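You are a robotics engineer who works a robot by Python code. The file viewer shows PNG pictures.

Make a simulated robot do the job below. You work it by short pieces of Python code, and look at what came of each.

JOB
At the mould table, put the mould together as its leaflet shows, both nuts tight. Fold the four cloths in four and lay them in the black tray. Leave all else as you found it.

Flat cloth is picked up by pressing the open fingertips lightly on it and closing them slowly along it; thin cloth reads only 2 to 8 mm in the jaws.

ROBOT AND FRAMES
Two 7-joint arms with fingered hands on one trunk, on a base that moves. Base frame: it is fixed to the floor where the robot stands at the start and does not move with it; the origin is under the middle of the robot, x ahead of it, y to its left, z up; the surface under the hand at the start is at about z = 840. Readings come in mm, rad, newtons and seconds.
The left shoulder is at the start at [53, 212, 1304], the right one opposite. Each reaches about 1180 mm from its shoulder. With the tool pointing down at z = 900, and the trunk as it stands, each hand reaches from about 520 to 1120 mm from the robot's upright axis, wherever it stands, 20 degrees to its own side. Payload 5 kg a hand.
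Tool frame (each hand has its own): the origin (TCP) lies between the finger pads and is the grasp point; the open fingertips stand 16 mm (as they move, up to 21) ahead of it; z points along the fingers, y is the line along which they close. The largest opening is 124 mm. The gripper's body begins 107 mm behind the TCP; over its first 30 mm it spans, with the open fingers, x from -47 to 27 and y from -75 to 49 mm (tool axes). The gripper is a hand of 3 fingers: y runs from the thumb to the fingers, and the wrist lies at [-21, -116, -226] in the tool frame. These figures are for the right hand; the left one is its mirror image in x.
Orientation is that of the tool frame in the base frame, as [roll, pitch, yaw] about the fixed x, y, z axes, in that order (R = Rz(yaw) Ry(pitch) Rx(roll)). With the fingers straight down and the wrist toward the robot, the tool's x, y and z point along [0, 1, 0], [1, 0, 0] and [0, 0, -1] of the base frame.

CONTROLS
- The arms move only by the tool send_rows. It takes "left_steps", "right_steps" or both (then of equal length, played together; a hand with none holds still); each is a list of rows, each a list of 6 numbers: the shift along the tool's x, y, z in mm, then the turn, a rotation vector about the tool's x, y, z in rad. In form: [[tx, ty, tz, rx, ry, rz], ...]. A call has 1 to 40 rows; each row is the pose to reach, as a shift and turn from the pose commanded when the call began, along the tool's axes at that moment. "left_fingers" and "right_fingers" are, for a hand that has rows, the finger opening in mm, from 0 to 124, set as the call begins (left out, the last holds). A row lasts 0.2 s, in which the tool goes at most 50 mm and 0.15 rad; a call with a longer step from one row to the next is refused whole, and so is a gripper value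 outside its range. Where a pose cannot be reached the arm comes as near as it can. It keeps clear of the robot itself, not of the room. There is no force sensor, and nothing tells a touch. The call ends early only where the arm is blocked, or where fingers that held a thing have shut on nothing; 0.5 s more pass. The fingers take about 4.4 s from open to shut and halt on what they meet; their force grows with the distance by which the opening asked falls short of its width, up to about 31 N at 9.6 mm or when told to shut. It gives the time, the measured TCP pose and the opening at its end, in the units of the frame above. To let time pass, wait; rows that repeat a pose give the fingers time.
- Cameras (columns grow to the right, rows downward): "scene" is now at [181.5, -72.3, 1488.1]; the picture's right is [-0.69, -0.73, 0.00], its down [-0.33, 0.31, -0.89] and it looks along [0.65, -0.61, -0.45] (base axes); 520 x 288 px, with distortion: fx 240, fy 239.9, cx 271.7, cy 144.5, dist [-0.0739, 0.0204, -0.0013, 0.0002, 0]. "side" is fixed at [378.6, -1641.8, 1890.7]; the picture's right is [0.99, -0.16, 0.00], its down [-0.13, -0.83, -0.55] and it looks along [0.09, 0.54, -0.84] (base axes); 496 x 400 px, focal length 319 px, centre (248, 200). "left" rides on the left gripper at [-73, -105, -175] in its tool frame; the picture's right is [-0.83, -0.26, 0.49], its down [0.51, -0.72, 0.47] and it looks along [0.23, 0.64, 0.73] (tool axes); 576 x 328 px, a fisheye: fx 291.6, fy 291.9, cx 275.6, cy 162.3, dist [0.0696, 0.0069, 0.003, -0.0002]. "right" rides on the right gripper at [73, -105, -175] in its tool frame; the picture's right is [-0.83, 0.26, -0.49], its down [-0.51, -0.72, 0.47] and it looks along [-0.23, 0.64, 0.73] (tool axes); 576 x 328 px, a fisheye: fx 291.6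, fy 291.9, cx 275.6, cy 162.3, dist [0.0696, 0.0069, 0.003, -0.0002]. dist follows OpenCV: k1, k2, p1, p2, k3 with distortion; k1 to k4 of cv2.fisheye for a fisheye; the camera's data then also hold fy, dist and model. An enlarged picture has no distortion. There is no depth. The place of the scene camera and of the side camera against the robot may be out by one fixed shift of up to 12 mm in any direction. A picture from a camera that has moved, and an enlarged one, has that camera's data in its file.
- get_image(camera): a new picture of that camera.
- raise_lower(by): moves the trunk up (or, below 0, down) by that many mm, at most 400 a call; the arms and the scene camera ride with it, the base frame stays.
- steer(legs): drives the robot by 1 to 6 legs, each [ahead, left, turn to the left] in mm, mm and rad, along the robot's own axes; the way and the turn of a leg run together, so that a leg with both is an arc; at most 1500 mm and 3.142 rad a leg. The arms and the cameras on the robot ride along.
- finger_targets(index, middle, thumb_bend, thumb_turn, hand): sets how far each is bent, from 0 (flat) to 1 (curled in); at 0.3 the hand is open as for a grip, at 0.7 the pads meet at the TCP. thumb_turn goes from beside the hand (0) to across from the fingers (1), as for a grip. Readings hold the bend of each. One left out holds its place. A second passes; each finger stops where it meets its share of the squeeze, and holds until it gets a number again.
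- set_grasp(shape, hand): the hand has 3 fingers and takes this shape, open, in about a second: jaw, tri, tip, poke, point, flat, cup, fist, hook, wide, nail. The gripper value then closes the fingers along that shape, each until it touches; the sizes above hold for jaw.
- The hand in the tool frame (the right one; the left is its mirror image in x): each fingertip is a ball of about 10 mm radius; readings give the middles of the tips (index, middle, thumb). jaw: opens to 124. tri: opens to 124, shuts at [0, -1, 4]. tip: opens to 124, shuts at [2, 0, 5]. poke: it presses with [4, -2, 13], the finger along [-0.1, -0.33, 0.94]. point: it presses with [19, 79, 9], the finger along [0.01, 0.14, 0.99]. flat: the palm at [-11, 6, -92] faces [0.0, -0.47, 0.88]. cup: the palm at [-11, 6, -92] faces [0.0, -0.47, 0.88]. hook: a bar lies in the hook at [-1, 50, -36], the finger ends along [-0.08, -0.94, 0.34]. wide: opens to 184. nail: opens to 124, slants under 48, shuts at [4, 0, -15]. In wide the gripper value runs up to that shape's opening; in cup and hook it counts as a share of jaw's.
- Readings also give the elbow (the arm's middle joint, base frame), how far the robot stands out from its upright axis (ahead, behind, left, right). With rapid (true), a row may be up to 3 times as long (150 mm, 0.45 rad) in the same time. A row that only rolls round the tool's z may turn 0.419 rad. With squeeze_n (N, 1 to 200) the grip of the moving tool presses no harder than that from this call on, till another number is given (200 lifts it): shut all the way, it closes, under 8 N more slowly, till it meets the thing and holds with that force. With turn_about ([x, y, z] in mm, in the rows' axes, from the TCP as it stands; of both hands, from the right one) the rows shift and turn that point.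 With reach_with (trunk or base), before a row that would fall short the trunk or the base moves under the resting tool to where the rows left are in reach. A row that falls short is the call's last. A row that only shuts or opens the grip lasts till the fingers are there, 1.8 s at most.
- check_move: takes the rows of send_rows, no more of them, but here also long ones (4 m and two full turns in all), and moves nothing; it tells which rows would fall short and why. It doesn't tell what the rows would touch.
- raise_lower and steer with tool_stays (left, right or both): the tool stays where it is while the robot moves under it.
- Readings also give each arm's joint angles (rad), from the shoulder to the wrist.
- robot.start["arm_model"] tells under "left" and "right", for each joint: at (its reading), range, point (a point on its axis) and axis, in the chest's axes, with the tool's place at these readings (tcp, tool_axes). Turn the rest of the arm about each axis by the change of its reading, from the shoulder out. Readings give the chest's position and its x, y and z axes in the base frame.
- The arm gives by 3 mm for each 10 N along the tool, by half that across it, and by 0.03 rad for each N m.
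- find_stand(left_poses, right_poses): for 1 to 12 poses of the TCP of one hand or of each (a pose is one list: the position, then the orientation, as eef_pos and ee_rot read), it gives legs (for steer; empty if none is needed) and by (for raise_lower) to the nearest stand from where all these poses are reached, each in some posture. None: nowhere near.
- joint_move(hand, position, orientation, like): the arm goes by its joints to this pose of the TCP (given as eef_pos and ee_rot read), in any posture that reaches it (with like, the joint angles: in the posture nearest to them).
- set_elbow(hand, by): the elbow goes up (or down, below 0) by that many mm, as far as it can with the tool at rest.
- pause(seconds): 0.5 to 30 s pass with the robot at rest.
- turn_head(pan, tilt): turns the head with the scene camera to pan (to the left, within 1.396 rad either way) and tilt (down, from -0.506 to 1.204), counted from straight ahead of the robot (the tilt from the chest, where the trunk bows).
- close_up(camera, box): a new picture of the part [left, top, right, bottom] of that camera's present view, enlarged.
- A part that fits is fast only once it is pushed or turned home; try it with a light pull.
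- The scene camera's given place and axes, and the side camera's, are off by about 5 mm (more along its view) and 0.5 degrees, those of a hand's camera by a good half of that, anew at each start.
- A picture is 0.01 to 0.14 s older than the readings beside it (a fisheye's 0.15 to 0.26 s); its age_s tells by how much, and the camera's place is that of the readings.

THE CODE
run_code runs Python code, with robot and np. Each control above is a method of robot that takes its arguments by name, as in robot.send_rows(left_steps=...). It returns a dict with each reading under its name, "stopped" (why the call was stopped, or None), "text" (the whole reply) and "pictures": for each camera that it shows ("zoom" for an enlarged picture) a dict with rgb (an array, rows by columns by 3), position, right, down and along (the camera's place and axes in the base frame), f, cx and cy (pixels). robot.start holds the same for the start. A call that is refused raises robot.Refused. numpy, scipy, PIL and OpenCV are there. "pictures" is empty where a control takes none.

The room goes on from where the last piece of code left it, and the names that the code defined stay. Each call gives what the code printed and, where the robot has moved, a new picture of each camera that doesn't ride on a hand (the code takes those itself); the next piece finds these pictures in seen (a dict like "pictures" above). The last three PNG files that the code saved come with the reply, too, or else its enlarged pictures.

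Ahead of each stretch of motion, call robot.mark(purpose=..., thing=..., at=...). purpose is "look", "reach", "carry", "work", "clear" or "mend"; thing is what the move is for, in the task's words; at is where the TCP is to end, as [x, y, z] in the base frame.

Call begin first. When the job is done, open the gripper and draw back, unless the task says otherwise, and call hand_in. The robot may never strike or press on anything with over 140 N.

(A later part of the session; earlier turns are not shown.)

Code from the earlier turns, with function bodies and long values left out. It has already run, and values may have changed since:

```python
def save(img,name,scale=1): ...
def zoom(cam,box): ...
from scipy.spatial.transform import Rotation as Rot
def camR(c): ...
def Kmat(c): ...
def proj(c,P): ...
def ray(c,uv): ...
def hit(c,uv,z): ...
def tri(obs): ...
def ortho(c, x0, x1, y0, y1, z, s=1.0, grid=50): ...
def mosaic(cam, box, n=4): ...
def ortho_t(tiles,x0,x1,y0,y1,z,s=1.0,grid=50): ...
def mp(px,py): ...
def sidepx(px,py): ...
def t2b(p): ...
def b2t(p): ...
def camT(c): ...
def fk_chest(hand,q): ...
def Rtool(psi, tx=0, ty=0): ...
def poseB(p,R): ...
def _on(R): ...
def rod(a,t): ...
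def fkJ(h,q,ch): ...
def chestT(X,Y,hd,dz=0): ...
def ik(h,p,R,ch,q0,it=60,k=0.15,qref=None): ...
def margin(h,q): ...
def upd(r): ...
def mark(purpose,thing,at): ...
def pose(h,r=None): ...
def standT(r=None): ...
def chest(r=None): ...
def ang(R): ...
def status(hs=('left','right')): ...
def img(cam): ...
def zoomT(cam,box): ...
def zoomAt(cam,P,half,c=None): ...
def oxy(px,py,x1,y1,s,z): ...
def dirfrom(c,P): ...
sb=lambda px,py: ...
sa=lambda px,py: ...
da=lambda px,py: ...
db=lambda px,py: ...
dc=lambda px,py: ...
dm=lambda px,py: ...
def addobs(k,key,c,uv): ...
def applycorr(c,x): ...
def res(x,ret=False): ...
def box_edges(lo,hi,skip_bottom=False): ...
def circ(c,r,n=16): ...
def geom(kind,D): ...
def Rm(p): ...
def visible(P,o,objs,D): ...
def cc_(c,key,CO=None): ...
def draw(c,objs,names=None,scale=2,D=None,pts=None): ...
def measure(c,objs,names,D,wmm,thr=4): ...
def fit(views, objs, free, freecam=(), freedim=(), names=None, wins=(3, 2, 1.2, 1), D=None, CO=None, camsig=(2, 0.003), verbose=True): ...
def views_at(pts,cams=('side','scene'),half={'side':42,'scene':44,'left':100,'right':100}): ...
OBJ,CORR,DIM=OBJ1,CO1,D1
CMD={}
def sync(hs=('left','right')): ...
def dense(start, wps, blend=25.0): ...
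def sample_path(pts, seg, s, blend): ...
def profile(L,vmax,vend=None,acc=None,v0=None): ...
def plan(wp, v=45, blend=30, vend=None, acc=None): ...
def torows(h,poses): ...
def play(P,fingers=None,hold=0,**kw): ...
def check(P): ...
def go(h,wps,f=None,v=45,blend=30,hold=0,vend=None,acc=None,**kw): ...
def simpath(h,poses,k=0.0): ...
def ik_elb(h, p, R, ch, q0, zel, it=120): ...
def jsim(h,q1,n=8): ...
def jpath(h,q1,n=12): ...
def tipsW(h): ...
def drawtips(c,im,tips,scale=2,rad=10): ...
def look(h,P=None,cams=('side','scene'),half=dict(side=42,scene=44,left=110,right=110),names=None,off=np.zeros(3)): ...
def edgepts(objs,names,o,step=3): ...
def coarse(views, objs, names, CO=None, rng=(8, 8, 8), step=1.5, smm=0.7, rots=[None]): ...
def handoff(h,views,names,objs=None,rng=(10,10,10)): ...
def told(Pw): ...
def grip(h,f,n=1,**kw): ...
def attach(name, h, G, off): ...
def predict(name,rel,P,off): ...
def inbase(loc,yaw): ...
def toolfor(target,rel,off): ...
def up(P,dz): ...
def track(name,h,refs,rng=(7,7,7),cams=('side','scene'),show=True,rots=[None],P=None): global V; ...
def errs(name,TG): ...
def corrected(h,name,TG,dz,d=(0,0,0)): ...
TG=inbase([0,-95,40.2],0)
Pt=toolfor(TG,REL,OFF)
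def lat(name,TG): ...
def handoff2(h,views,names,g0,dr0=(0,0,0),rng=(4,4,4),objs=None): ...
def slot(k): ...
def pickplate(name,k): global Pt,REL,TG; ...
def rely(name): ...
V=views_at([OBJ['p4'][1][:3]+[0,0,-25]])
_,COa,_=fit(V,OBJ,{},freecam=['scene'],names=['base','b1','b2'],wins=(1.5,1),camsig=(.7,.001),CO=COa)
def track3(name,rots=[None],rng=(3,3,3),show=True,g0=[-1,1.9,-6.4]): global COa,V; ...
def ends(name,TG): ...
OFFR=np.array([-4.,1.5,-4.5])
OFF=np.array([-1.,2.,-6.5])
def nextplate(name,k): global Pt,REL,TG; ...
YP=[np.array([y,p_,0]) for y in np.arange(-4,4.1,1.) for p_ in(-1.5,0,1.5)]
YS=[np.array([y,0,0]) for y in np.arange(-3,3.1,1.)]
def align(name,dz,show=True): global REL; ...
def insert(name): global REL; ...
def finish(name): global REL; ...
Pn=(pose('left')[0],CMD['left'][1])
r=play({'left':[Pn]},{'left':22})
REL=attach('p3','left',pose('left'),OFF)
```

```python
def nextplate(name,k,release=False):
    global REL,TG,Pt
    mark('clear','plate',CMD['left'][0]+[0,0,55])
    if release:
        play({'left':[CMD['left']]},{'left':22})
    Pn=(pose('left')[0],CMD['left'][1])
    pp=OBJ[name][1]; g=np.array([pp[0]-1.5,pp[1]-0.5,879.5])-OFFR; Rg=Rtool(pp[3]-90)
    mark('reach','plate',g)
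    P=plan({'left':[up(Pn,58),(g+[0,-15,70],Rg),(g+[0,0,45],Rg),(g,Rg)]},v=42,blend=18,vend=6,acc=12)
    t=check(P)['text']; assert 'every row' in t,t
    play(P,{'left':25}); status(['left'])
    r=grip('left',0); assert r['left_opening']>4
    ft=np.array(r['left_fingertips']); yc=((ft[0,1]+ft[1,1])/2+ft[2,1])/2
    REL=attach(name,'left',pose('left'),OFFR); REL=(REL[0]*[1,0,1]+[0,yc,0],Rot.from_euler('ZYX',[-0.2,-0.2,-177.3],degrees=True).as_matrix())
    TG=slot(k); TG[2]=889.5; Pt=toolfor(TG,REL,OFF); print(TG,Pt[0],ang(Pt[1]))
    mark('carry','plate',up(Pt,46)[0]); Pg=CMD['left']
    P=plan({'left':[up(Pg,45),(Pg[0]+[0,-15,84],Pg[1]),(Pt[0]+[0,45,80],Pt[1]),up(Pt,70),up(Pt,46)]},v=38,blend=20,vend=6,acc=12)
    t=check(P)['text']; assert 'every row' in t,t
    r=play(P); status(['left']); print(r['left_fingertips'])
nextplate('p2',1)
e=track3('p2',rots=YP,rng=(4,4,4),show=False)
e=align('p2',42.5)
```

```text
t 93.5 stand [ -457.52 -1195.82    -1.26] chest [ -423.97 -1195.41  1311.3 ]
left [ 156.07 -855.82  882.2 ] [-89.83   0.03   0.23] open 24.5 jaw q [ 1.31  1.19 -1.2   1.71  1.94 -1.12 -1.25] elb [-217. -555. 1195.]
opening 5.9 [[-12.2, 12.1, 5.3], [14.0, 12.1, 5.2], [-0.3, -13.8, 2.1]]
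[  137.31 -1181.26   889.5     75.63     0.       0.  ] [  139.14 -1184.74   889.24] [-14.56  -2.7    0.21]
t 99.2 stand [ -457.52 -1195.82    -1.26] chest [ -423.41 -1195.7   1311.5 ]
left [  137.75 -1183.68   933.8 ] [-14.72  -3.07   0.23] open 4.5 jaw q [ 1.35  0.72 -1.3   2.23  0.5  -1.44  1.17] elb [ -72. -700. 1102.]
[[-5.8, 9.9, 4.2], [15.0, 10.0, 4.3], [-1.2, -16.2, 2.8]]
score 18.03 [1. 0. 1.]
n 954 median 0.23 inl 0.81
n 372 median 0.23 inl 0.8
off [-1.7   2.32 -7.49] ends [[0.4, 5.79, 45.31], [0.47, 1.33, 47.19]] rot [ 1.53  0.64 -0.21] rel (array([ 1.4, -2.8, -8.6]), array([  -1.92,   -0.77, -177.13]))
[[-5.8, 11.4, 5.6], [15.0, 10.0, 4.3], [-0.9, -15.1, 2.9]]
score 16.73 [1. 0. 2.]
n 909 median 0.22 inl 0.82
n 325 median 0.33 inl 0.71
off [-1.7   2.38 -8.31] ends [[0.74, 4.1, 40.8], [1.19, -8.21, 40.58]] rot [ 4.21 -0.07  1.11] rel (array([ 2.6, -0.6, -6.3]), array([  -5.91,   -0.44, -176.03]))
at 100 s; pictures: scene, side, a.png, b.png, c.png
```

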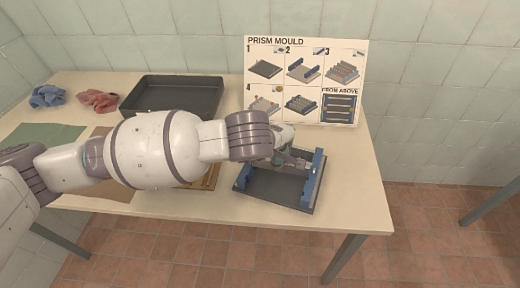

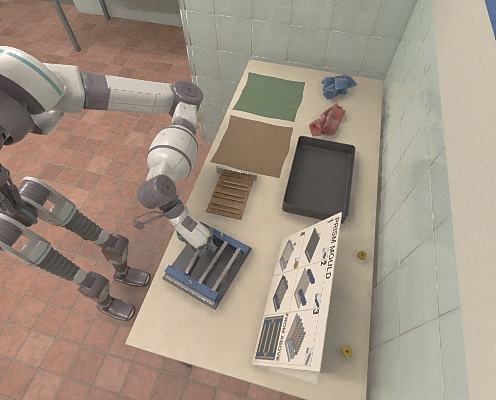

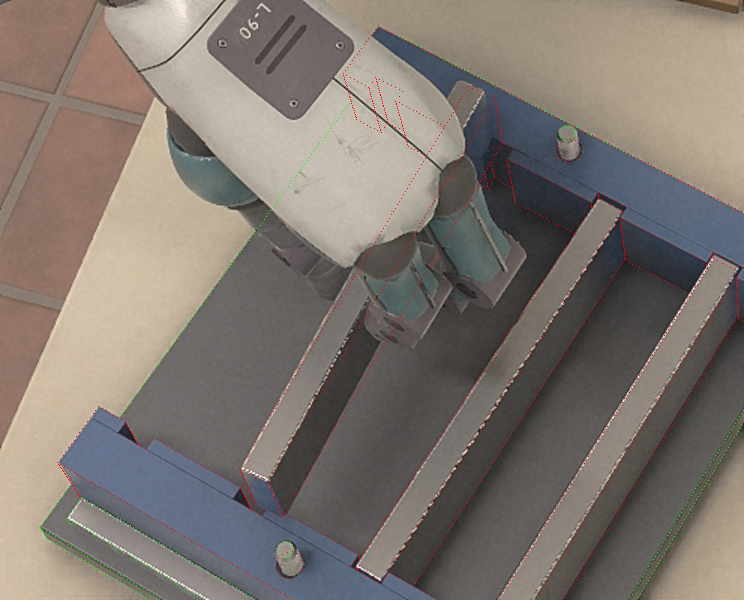

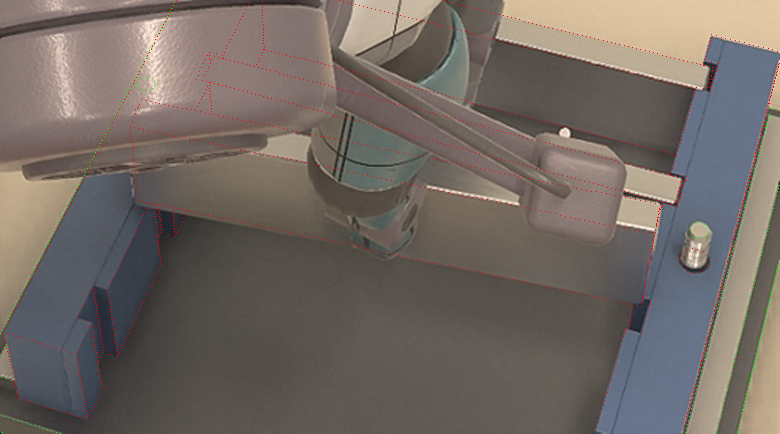

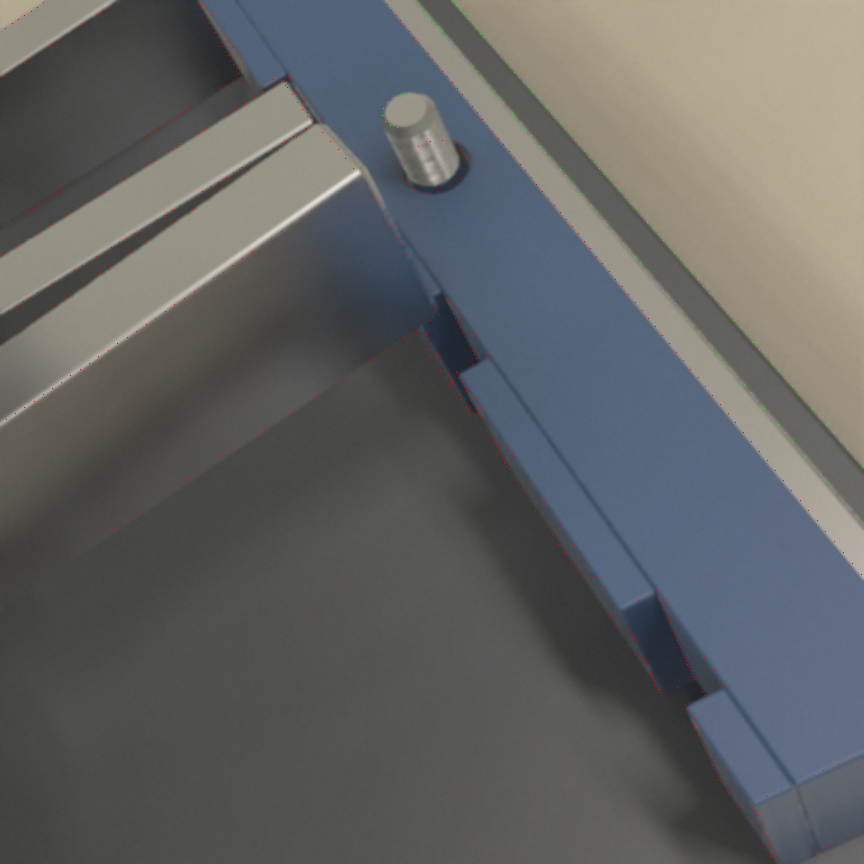

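```python
REL=attach('p2','left',pose('left'),OFF)
YB=[np.array([y,p_,r_]) for y in np.arange(-3,3.1,1.) for p_ in(-1,0,1) for r_ in(-1.5,0)]
e=track3('p2',rots=YB,rng=(4,4,4))
```

```text
score 17.02 [1. 0. 2.]
n 903 median 0.23 inl 0.81
n 400 median 0.14 inl 0.83
off [-1.68  2.46 -8.31] ends [[0.68, 7.99, 43.59], [1.56, -8.92, 40.7]] rot [ 5.79 -0.99  0.69] rel (array([ 2.1, -2.3, -7.8]), array([  -7.44,    0.56, -176.45]))
at 100 s; pictures: a.png, b.png, c.png
```

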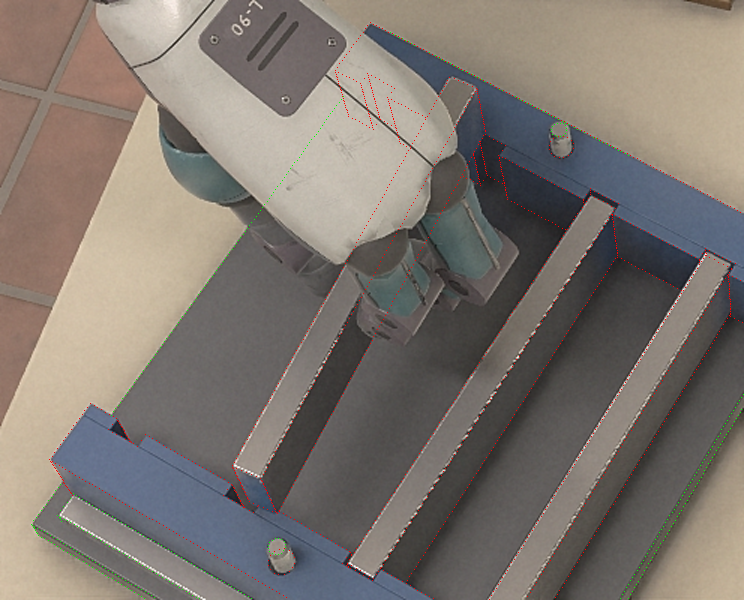

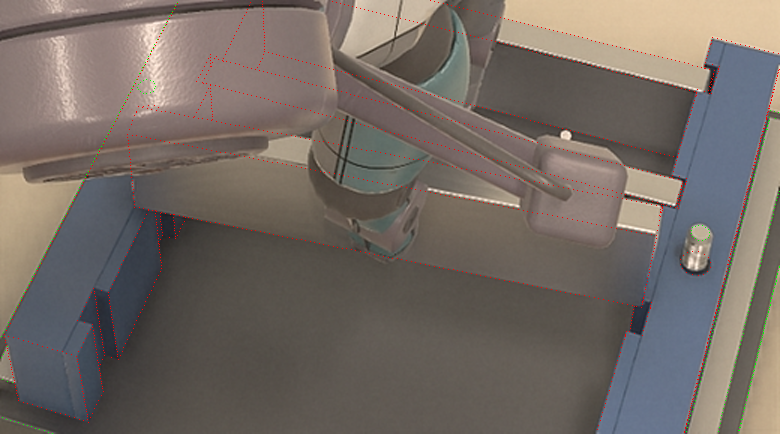

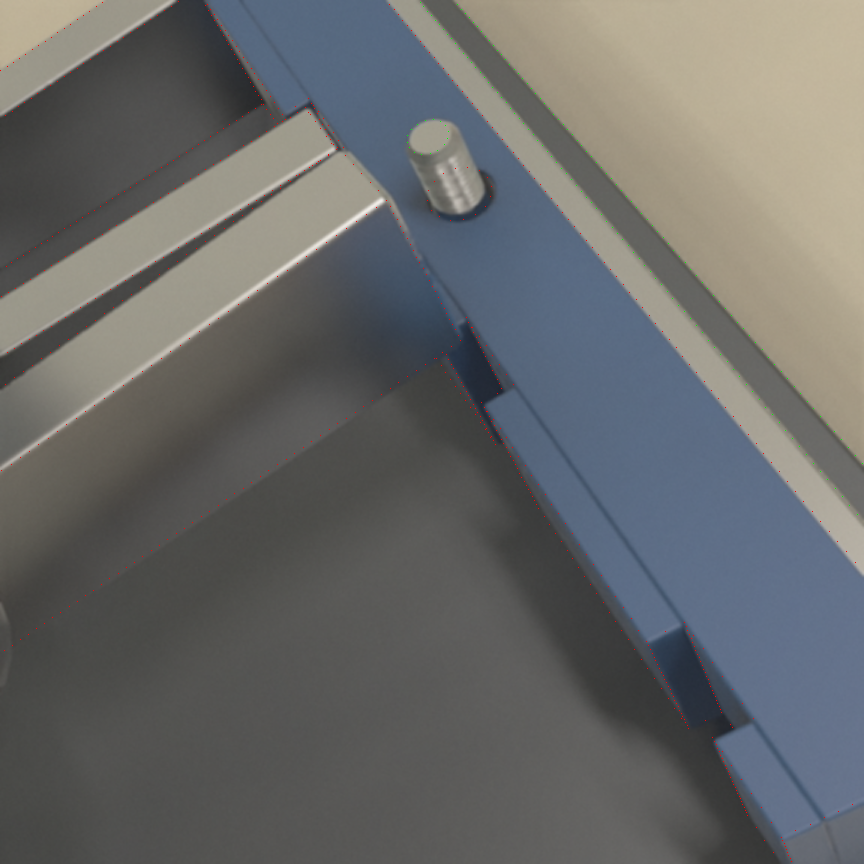

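```python
YS=[np.array([y,0,0]) for y in np.arange(-7,7.1,1.)]
e=align('p2',42.8)
```

```text
[[-8.4, 10.9, 5.1], [13.9, 10.7, 5.1], [-0.9, -15.1, 2.9]]
score 15.5 [1. 0. 2.]
n 896 median 0.23 inl 0.82
n 282 median 0.28 inl 0.73
off [-1.85  1.86 -8.23] ends [[-2.17, -1.62, 43.02], [-1.92, 6.65, 46.71]] rot [-2.83  1.26  1.74] rel (array([  0.5,  -2.9, -10.3]), array([  -4.92,   -0.94, -174.45]))
at 102 s; pictures: scene, side, a.png, b.png, c.png
```

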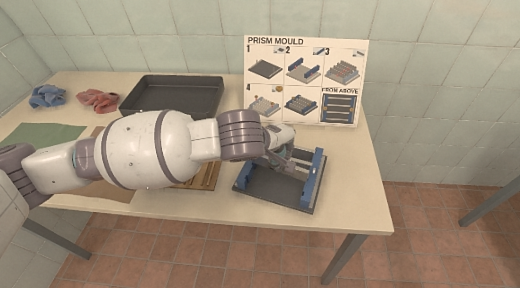

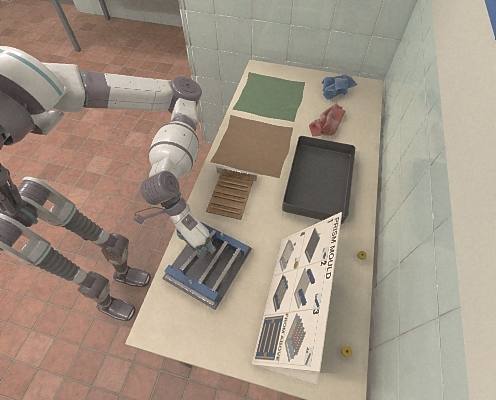

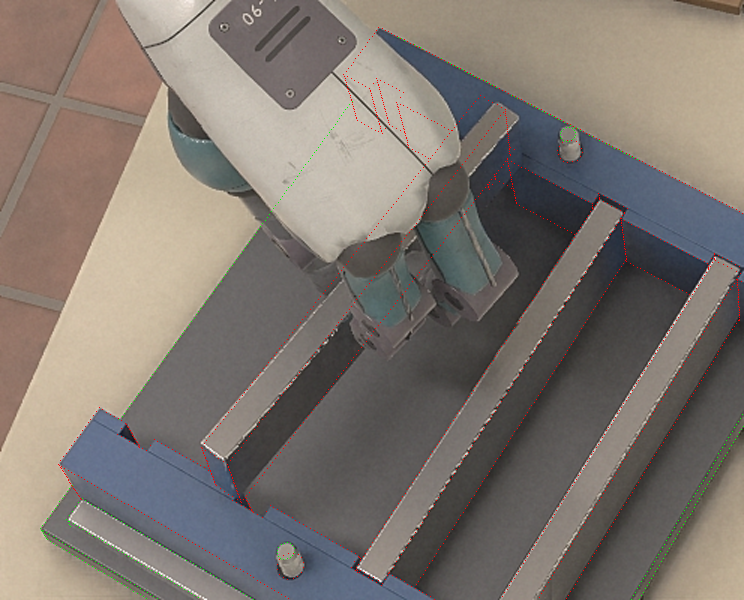

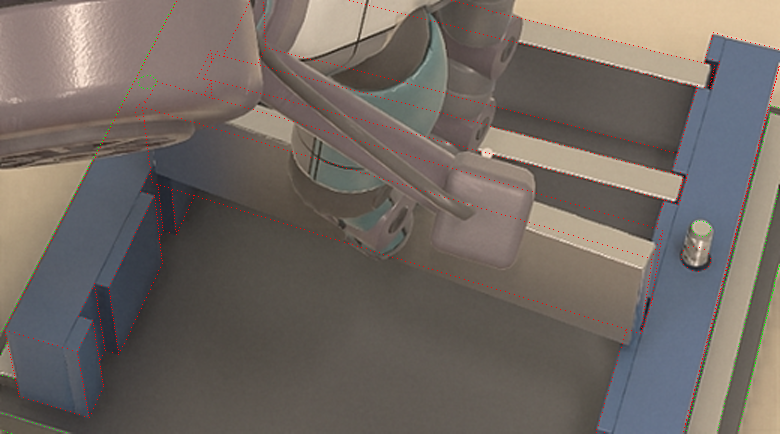

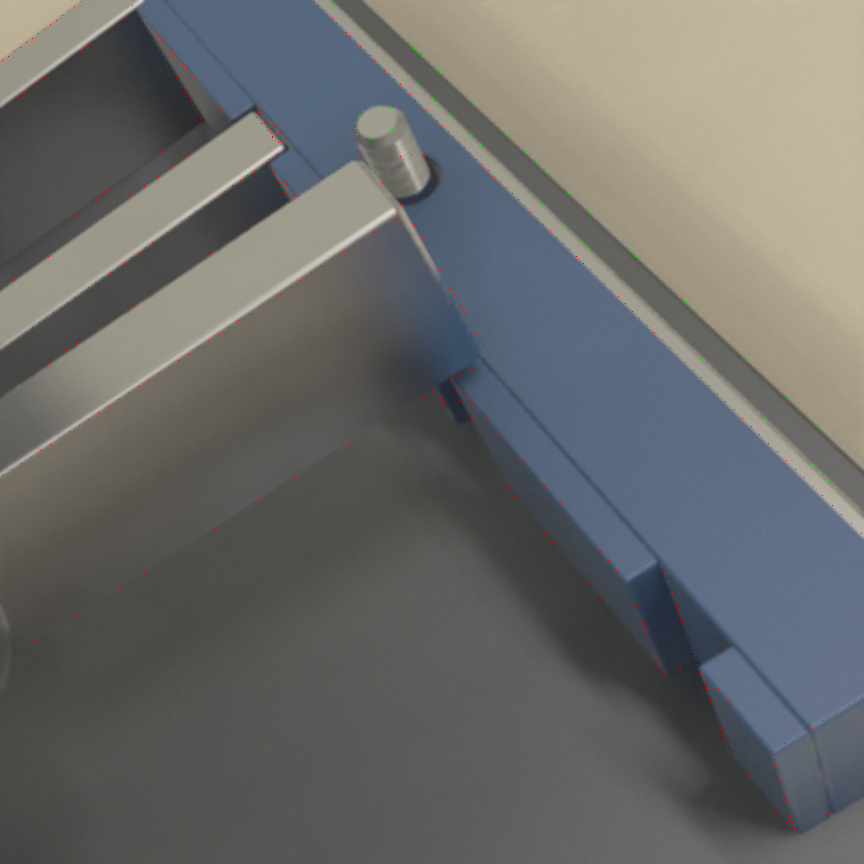

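```python
def relfit(name,c):
    pass
ims=[]
for i in range(4):
    r=upd(robot.pause(seconds=0.5)); print(r['time'],r['left_fingertips'],r['left_bend'],r['left_opening'])
    z=robot.close_up(camera='left',box=[270,90,420,240])['pictures']['zoom']; ims.append(z['rgb'])
save(np.vstack([np.hstack(ims[:2]),np.hstack(ims[2:])]),'d.png')
REL=attach('p2','left',pose('left'),OFF)
e=track3('p2',rots=[np.array([y,p_,r_]) for y in np.arange(-6,6.1,1.) for p_ in(-1,0) for r_ in(-1.5,)],rng=(4,4,4),show=False)
for i,(k,c) in enumerate(V): save(draw(cc_(c,k,COa),OBJ,scale=1.5),'ab'[i]+'.png')
```

```text
102.7 [[-8.4, 10.9, 5.1], [13.9, 10.7, 5.1], [-0.9, -15.1, 2.9]] [0.69, 0.69, 0.67, 1.0] 3.9
103.2 [[-8.4, 10.9, 5.1], [13.9, 10.7, 5.1], [-0.9, -15.1, 2.9]] [0.69, 0.69, 0.67, 1.0] 3.9
103.7 [[-8.4, 10.9, 5.1], [13.9, 10.7, 5.1], [-0.9, -15.1, 2.9]] [0.69, 0.69, 0.67, 1.0] 3.9
104.2 [[-8.4, 10.9, 5.1], [13.9, 10.7, 5.1], [-0.9, -15.1, 2.9]] [0.69, 0.69, 0.67, 1.0] 3.9
score 16.23 [0. 0. 3.]
n 856 median 0.22 inl 0.85
n 403 median 0.16 inl 0.85
off [-1.52  1.98 -8.55] ends [[-1.95, -8.44, 41.15], [-0.91, 9.95, 44.21]] rot [-6.3   1.04  2.55] rel (array([ 0.9, -1.3, -7.5]), array([  -1.44,   -0.95, -173.75]))
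at 104 s; pictures: scene, side, d.png, a.png, b.png
```

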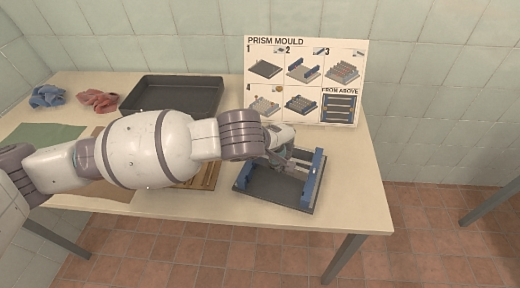

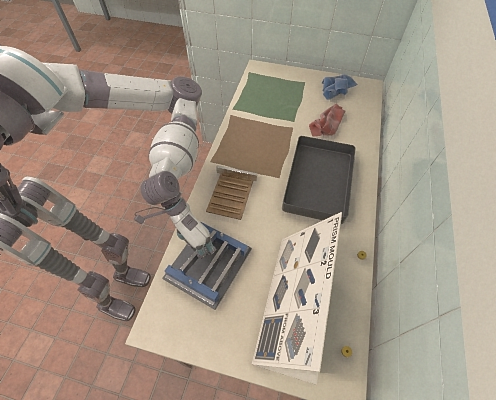

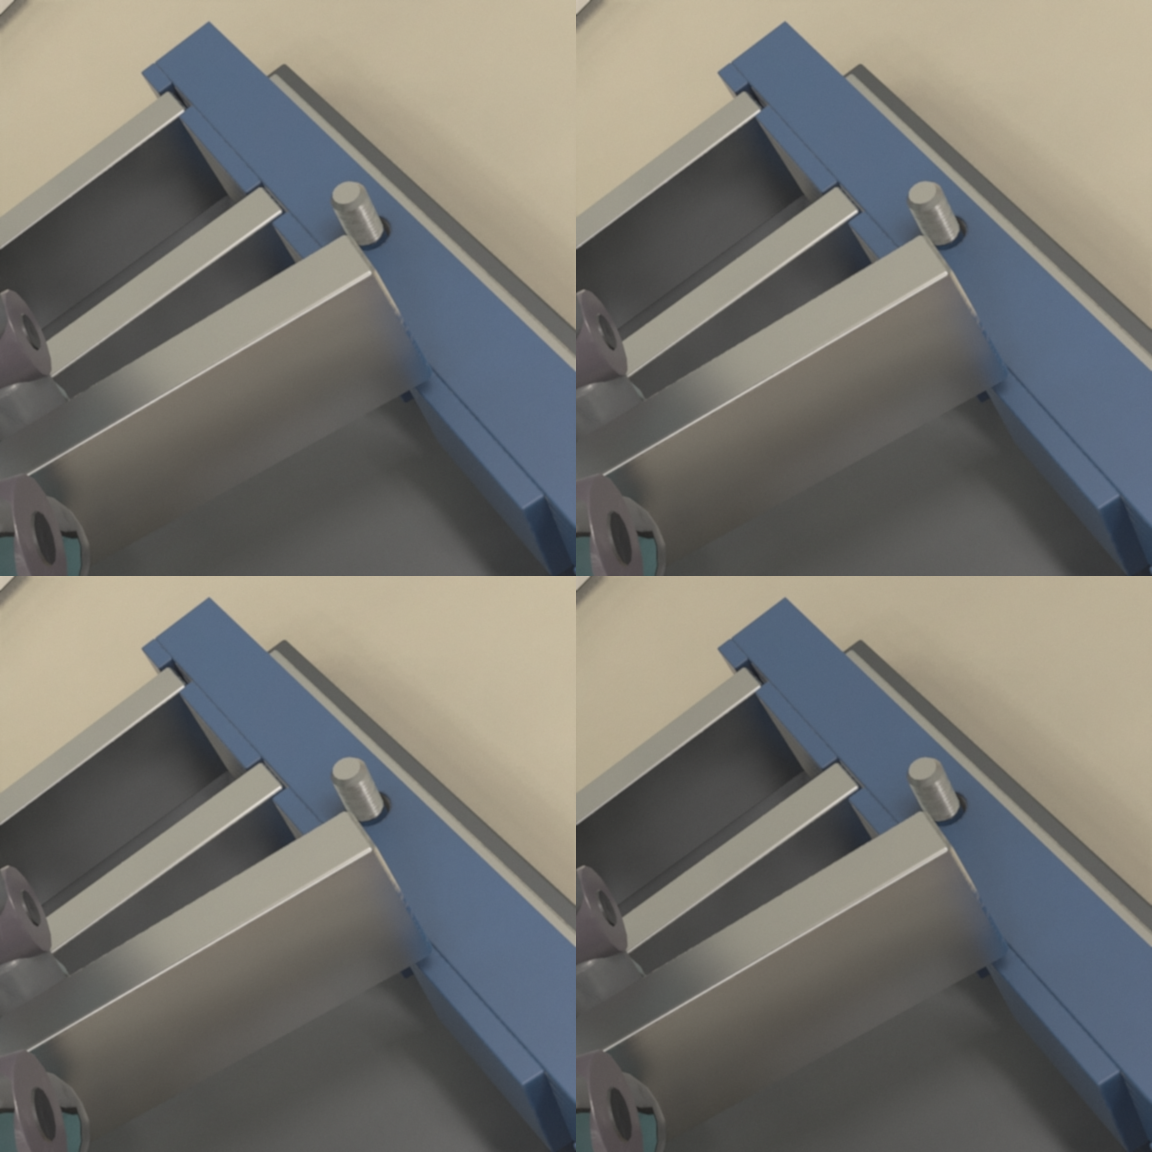

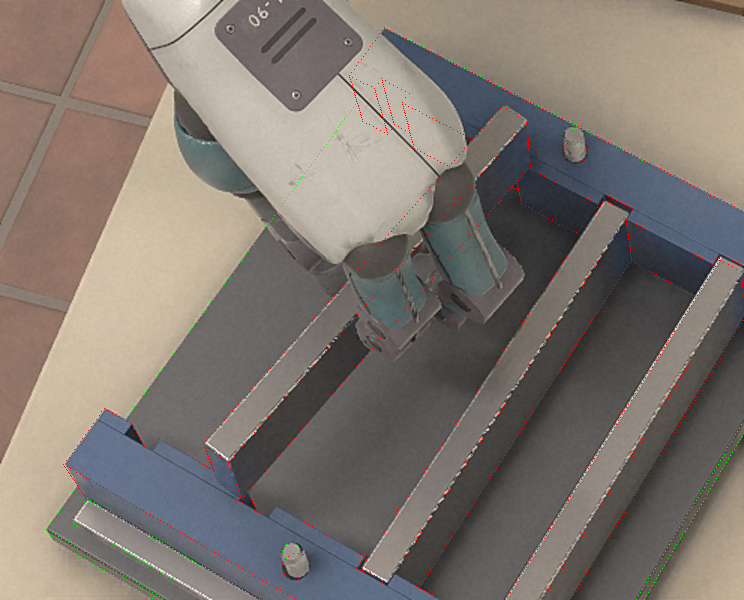

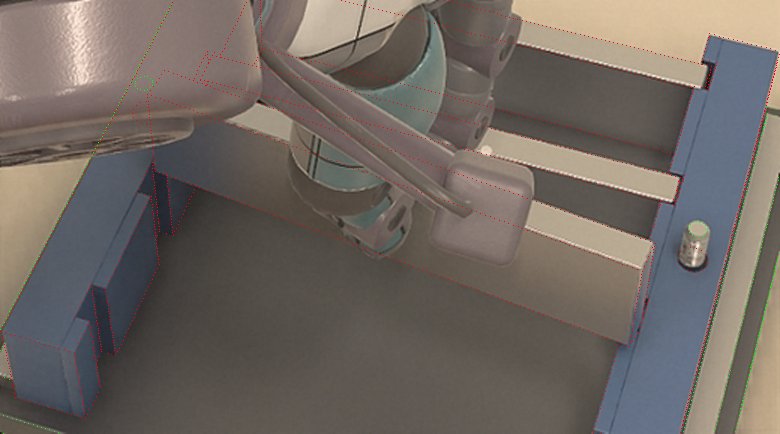

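```python
e=align('p2',42.8)
if np.abs(e[:,1]).max()<1.7 and np.abs(e[:,0]).max()<1.8 and abs(e[0,1]-e[1,1])<1.8: insert('p2')
```

```text
[[-8.4, 10.9, 5.1], [13.9, 10.7, 5.1], [-0.9, -15.1, 2.9]]
score 16.87 [0. 0. 3.]
n 895 median 0.22 inl 0.85
n 397 median 0.25 inl 0.79
off [-0.98  2.16 -8.44] ends [[-0.27, 0.14, 41.83], [-0.25, 0.9, 43.87]] rot [-0.26  0.7   0.04] rel (array([ 1.2, -1.2, -7.8]), array([  -1.16,   -1.44, -173.73]))
score 16.6 [0. 0. 0.]
n 884 median 0.22 inl 0.85
n 344 median 0.2 inl 0.8
off [-0.9   2.01 -5.46] ends [[-0.05, -1.13, 36.26], [-0.04, -0.51, 36.71]] rot [-0.21  0.15  0.61] rel (array([ 1.8, -0.4, -9.6]), array([  -1.29,   -1.63, -173.42]))
z err 4.007397599305932
score 17.54 [0. 0. 2.]
n 944 median 0.2 inl 0.85
n 322 median 0.19 inl 0.83
off [-1.14  2.1  -8.14] ends [[-1.14, 0.38, 0.91], [-1.14, 0.48, 0.38]] rot [-0.04 -0.18  0.44] rel (array([ 0.2, -0.9, -8.2]), array([  -1.12,   -1.47, -172.85]))
at 109 s; pictures: scene, side, a.png, b.png, c.png
```

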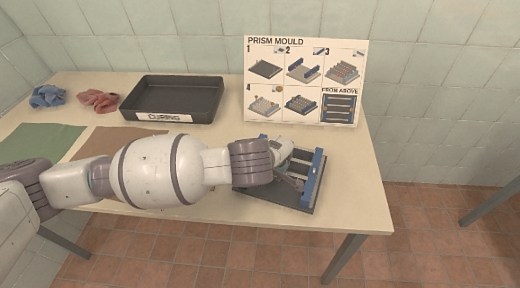

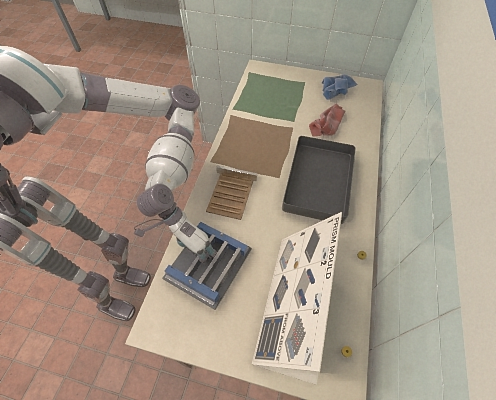

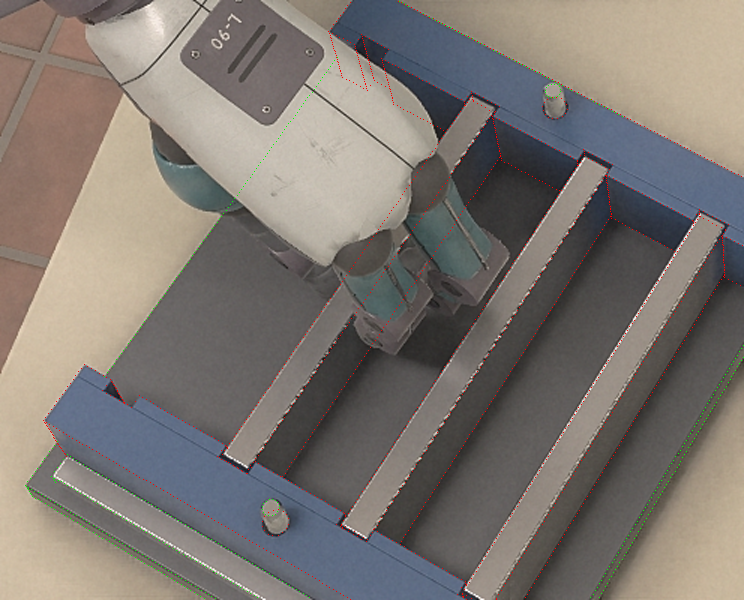

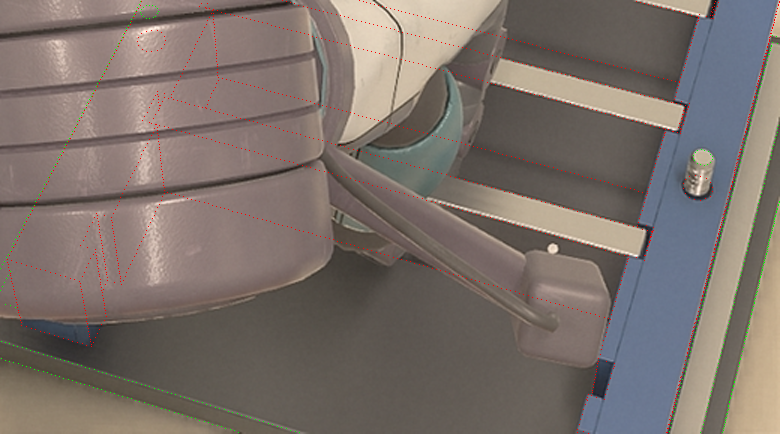

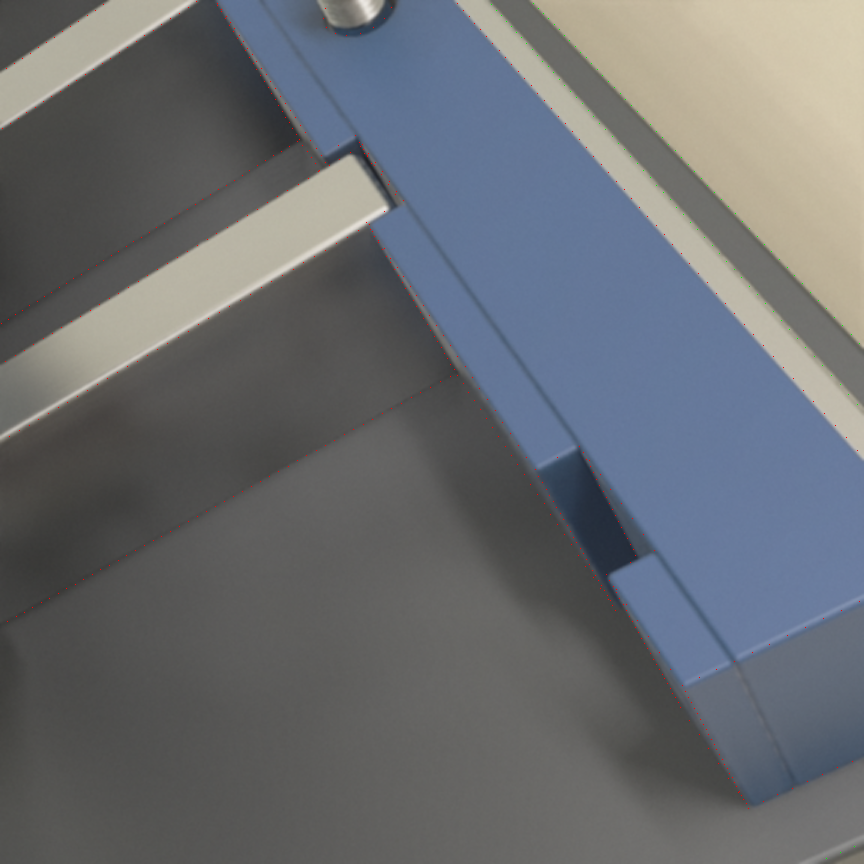

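```python
def nextplate(name,k,release=False):
    global REL,TG,Pt
    mark('clear','plate',CMD['left'][0]+[0,0,55])
    if release:
        play({'left':[(pose('left')[0],CMD['left'][1])]*2},{'left':22})
    Pn=CMD['left']
    pp=OBJ[name][1]; g=np.array([pp[0]-1.5,pp[1]-0.8,878.])-OFFR; Rg=Rtool(pp[3]-90)
    mark('reach','plate',g)
    P=plan({'left':[up(Pn,58),(g+[0,-15,70],Rg),(g+[0,0,45],Rg),(g,Rg)]},v=42,blend=18,vend=6,acc=12)
    t=check(P)['text']; assert 'every row' in t,t
    play(P,{'left':25}); status(['left'])
    r=grip('left',0); assert r['left_opening']>3.5
    ft=np.array(r['left_fingertips']); yc=((ft[0,1]+ft[1,1])/2+ft[2,1])/2
    REL=attach(name,'left',pose('left'),OFFR); REL=(REL[0]*[1,0,1]+[0,yc-.5,0],Rot.from_euler('ZYX',[-0.6,-0.2,-177.3],degrees=True).as_matrix())
    TG=slot(k); TG[2]=889.5; Pt=toolfor(TG,REL,OFF+[-1,0,0]); print(TG,Pt[0],ang(Pt[1]))
    mark('carry','plate',up(Pt,46)[0]); Pg=CMD['left']
    P=plan({'left':[up(Pg,45),(Pg[0]+[0,-15,84],Pg[1]),(Pt[0]+[0,45,80],Pt[1]),up(Pt,70),up(Pt,46)]},v=36,blend=20,vend=6,acc=10)
    t=check(P)['text']; assert 'every row' in t,t
    r=play(P); status(['left']); print(r['left_fingertips'])
nextplate('p1',0,True)
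e=track3('p1',rots=[np.array([y,p_,0]) for y in np.arange(-7,7.1,1.) for p_ in(-1,1)],rng=(4,4,4))
```

```text
t 114.0 stand [ -457.52 -1195.82    -1.26] chest [ -424.25 -1195.53  1311.3 ]
left [ 156.12 -801.48  881.7 ] [-89.72   0.15   0.11] open 24.2 jaw q [ 1.4   1.25 -1.31  1.64  2.04 -1.13 -1.38] elb [-229. -545. 1218.]
opening 6.9 [[-11.1, 11.5, 5.2], [14.7, 12.9, 5.1], [-0.9, -13.9, 2.9]]
[   86.91 -1168.47   889.5     75.63     0.       0.  ] [   90.22 -1172.23   888.18] [-14.96  -2.7    0.23]
t 119.9 stand [ -457.52 -1195.82    -1.26] chest [ -423.01 -1195.86  1310.7 ]
left [   89.11 -1171.88   933.8 ] [-15.23  -3.07   0.11] open 5.7 jaw q [ 1.39  0.78 -1.4   2.35  0.48 -1.46  1.27] elb [ -79. -679. 1120.]
[[-4.1, 12.8, 4.9], [15.1, 9.8, 4.0], [-1.7, -14.1, 3.4]]
score 16.96 [ 0. -1.  2.]
n 1043 median 0.25 inl 0.77
n 292 median 0.29 inl 0.75
off [-1.69  2.71 -8.15] ends [[-0.11, 8.48, 42.17], [1.36, -13.13, 47.04]] rot [7.42 1.67 0.67] rel (array([ 2.9,  1.4, -6.7]), array([  -8.36,   -1.33, -176.27]))
at 120 s; pictures: scene, side, a.png, b.png, c.png
```

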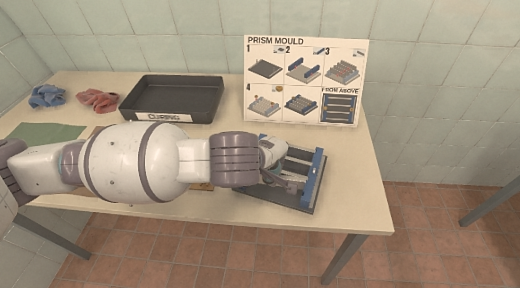

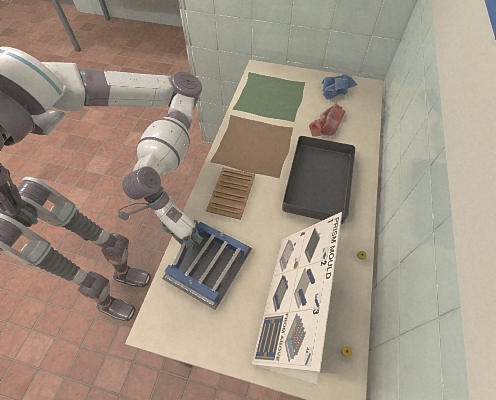

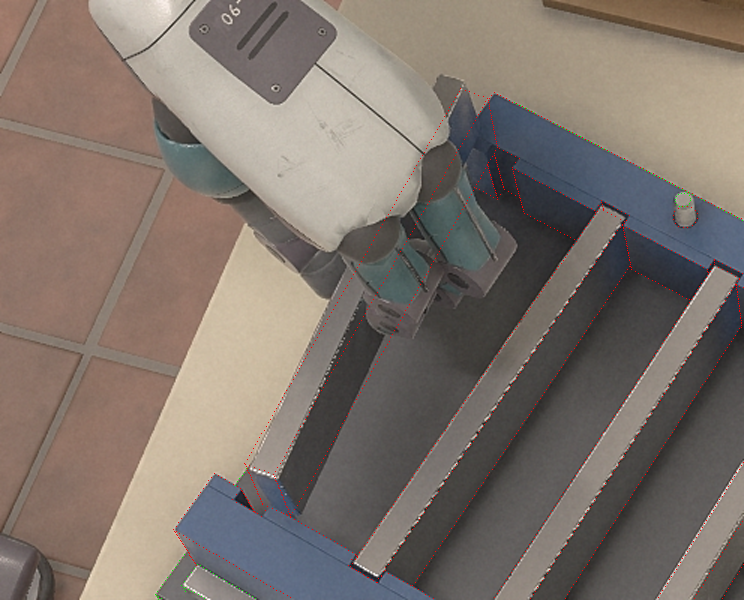

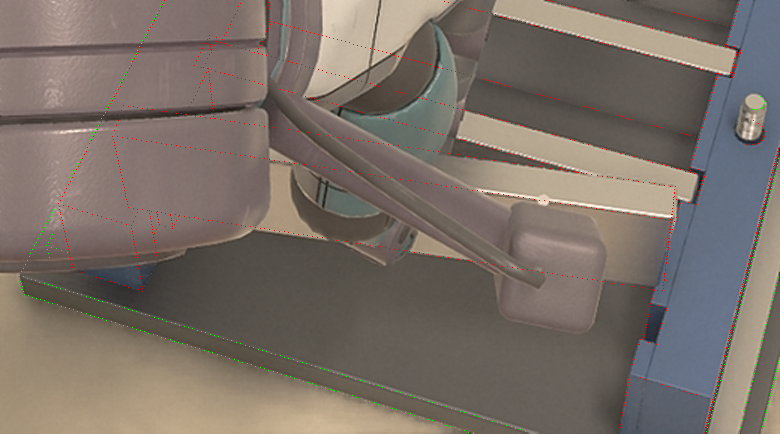

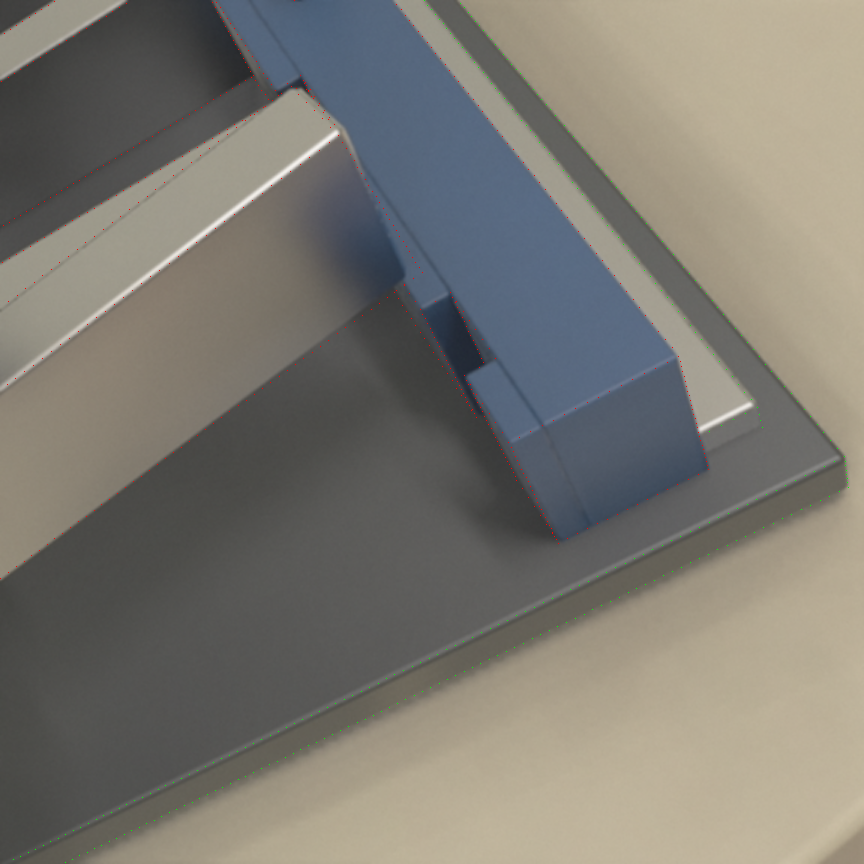

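```python
for i in range(3):
    r=upd(robot.pause(seconds=1.0)); print(r['time'],r['left_fingertips'],r['left_opening'])
    if r['left_fingertips'][0][0]<-7: break
e=track3('p1',rots=[np.array([y,p_,0]) for y in np.arange(-4,10.1,1.) for p_ in(-1,1)],rng=(4,4,4))
```

```text
120.9 [[-13.1, 11.2, 5.1], [15.9, 12.6, 5.3], [-1.3, -13.8, 2.7]] 5.6
score 17.32 [0. 0. 2.]
n 1061 median 0.26 inl 0.78
n 386 median 0.22 inl 0.83
off [-1.68  2.33 -8.25] ends [[-2.42, -3.96, 44.28], [-1.9, 6.77, 52.02]] rot [-3.68  2.65  1.6 ] rel (array([  0.3,  -0.9, -10.6]), array([   2.66,   -2.91, -175.34]))
at 121 s; pictures: scene, side, a.png, b.png, c.png
```

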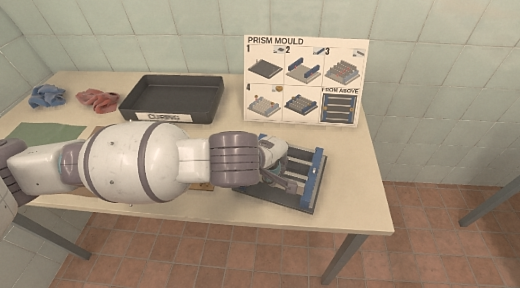

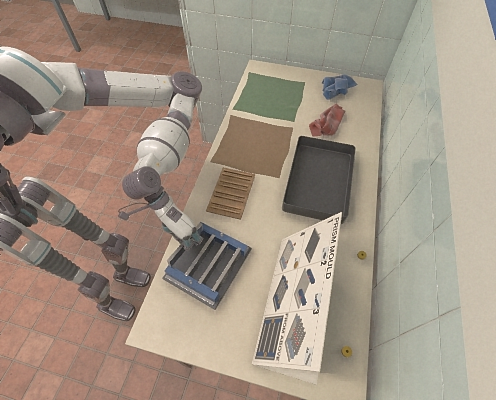

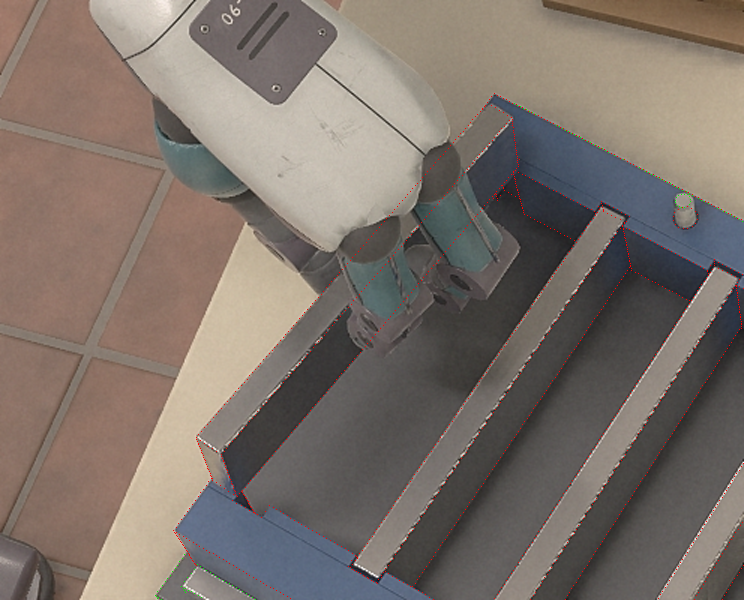

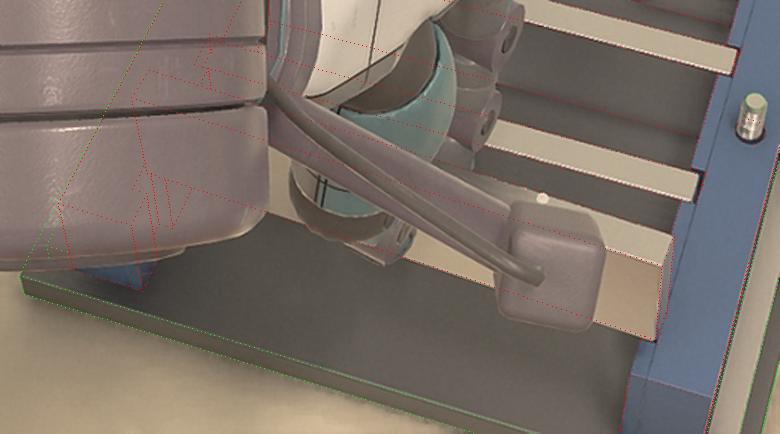

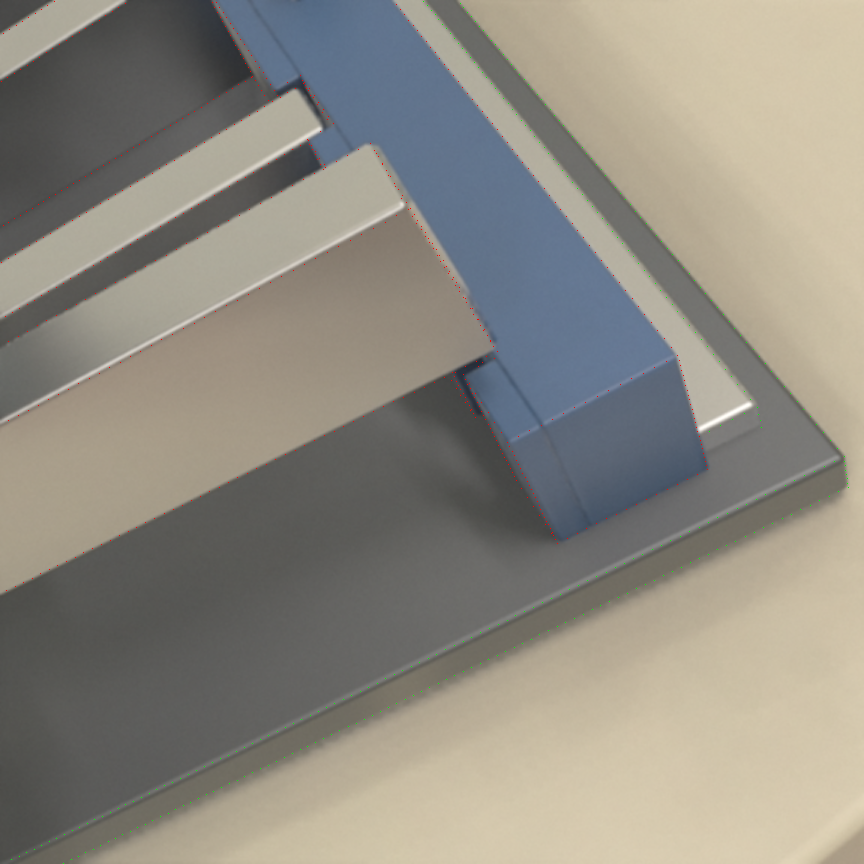

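```python
prev=None
for i in range(6):
    r=upd(robot.pause(seconds=0.6)); print(r['time'],r['left_fingertips'],r['left_opening'])
    if prev==r['left_fingertips']: break
    prev=r['left_fingertips']
e=track3('p1',rots=[np.array([y,p_,0]) for y in np.arange(-5,10.1,1.) for p_ in(0,2)],rng=(4,4,4))
```

```text
121.5 [[-2.9, 11.7, 5.0], [16.4, 10.8, 4.1], [2.6, -13.7, 2.6]] 5.7
122.1 [[-3.1, 12.2, 5.1], [16.7, 10.6, 3.3], [0.6, -13.8, 2.7]] 5.3
122.7 [[-7.7, 11.1, 5.0], [17.3, 12.3, 5.3], [0.6, -13.8, 2.7]] 5.7
123.3 [[-10.1, 11.1, 5.1], [17.3, 12.3, 5.3], [1.0, -15.5, 2.5]] 5.6
123.9 [[-10.1, 11.1, 5.1], [17.3, 12.3, 5.3], [1.0, -15.5, 2.5]] 5.6
score 17.49 [0. 0. 2.]
n 1074 median 0.25 inl 0.76
n 392 median 0.23 inl 0.86
off [-1.68  2.42 -8.23] ends [[1.83, -1.8, 47.13], [2.0, 5.74, 47.19]] rot [-2.58  0.02  2.93] rel (array([ 2.6, -0.8, -9.6]), array([   1.71,   -0.23, -174.  ]))
at 124 s; pictures: scene, side, a.png, b.png, c.png
```

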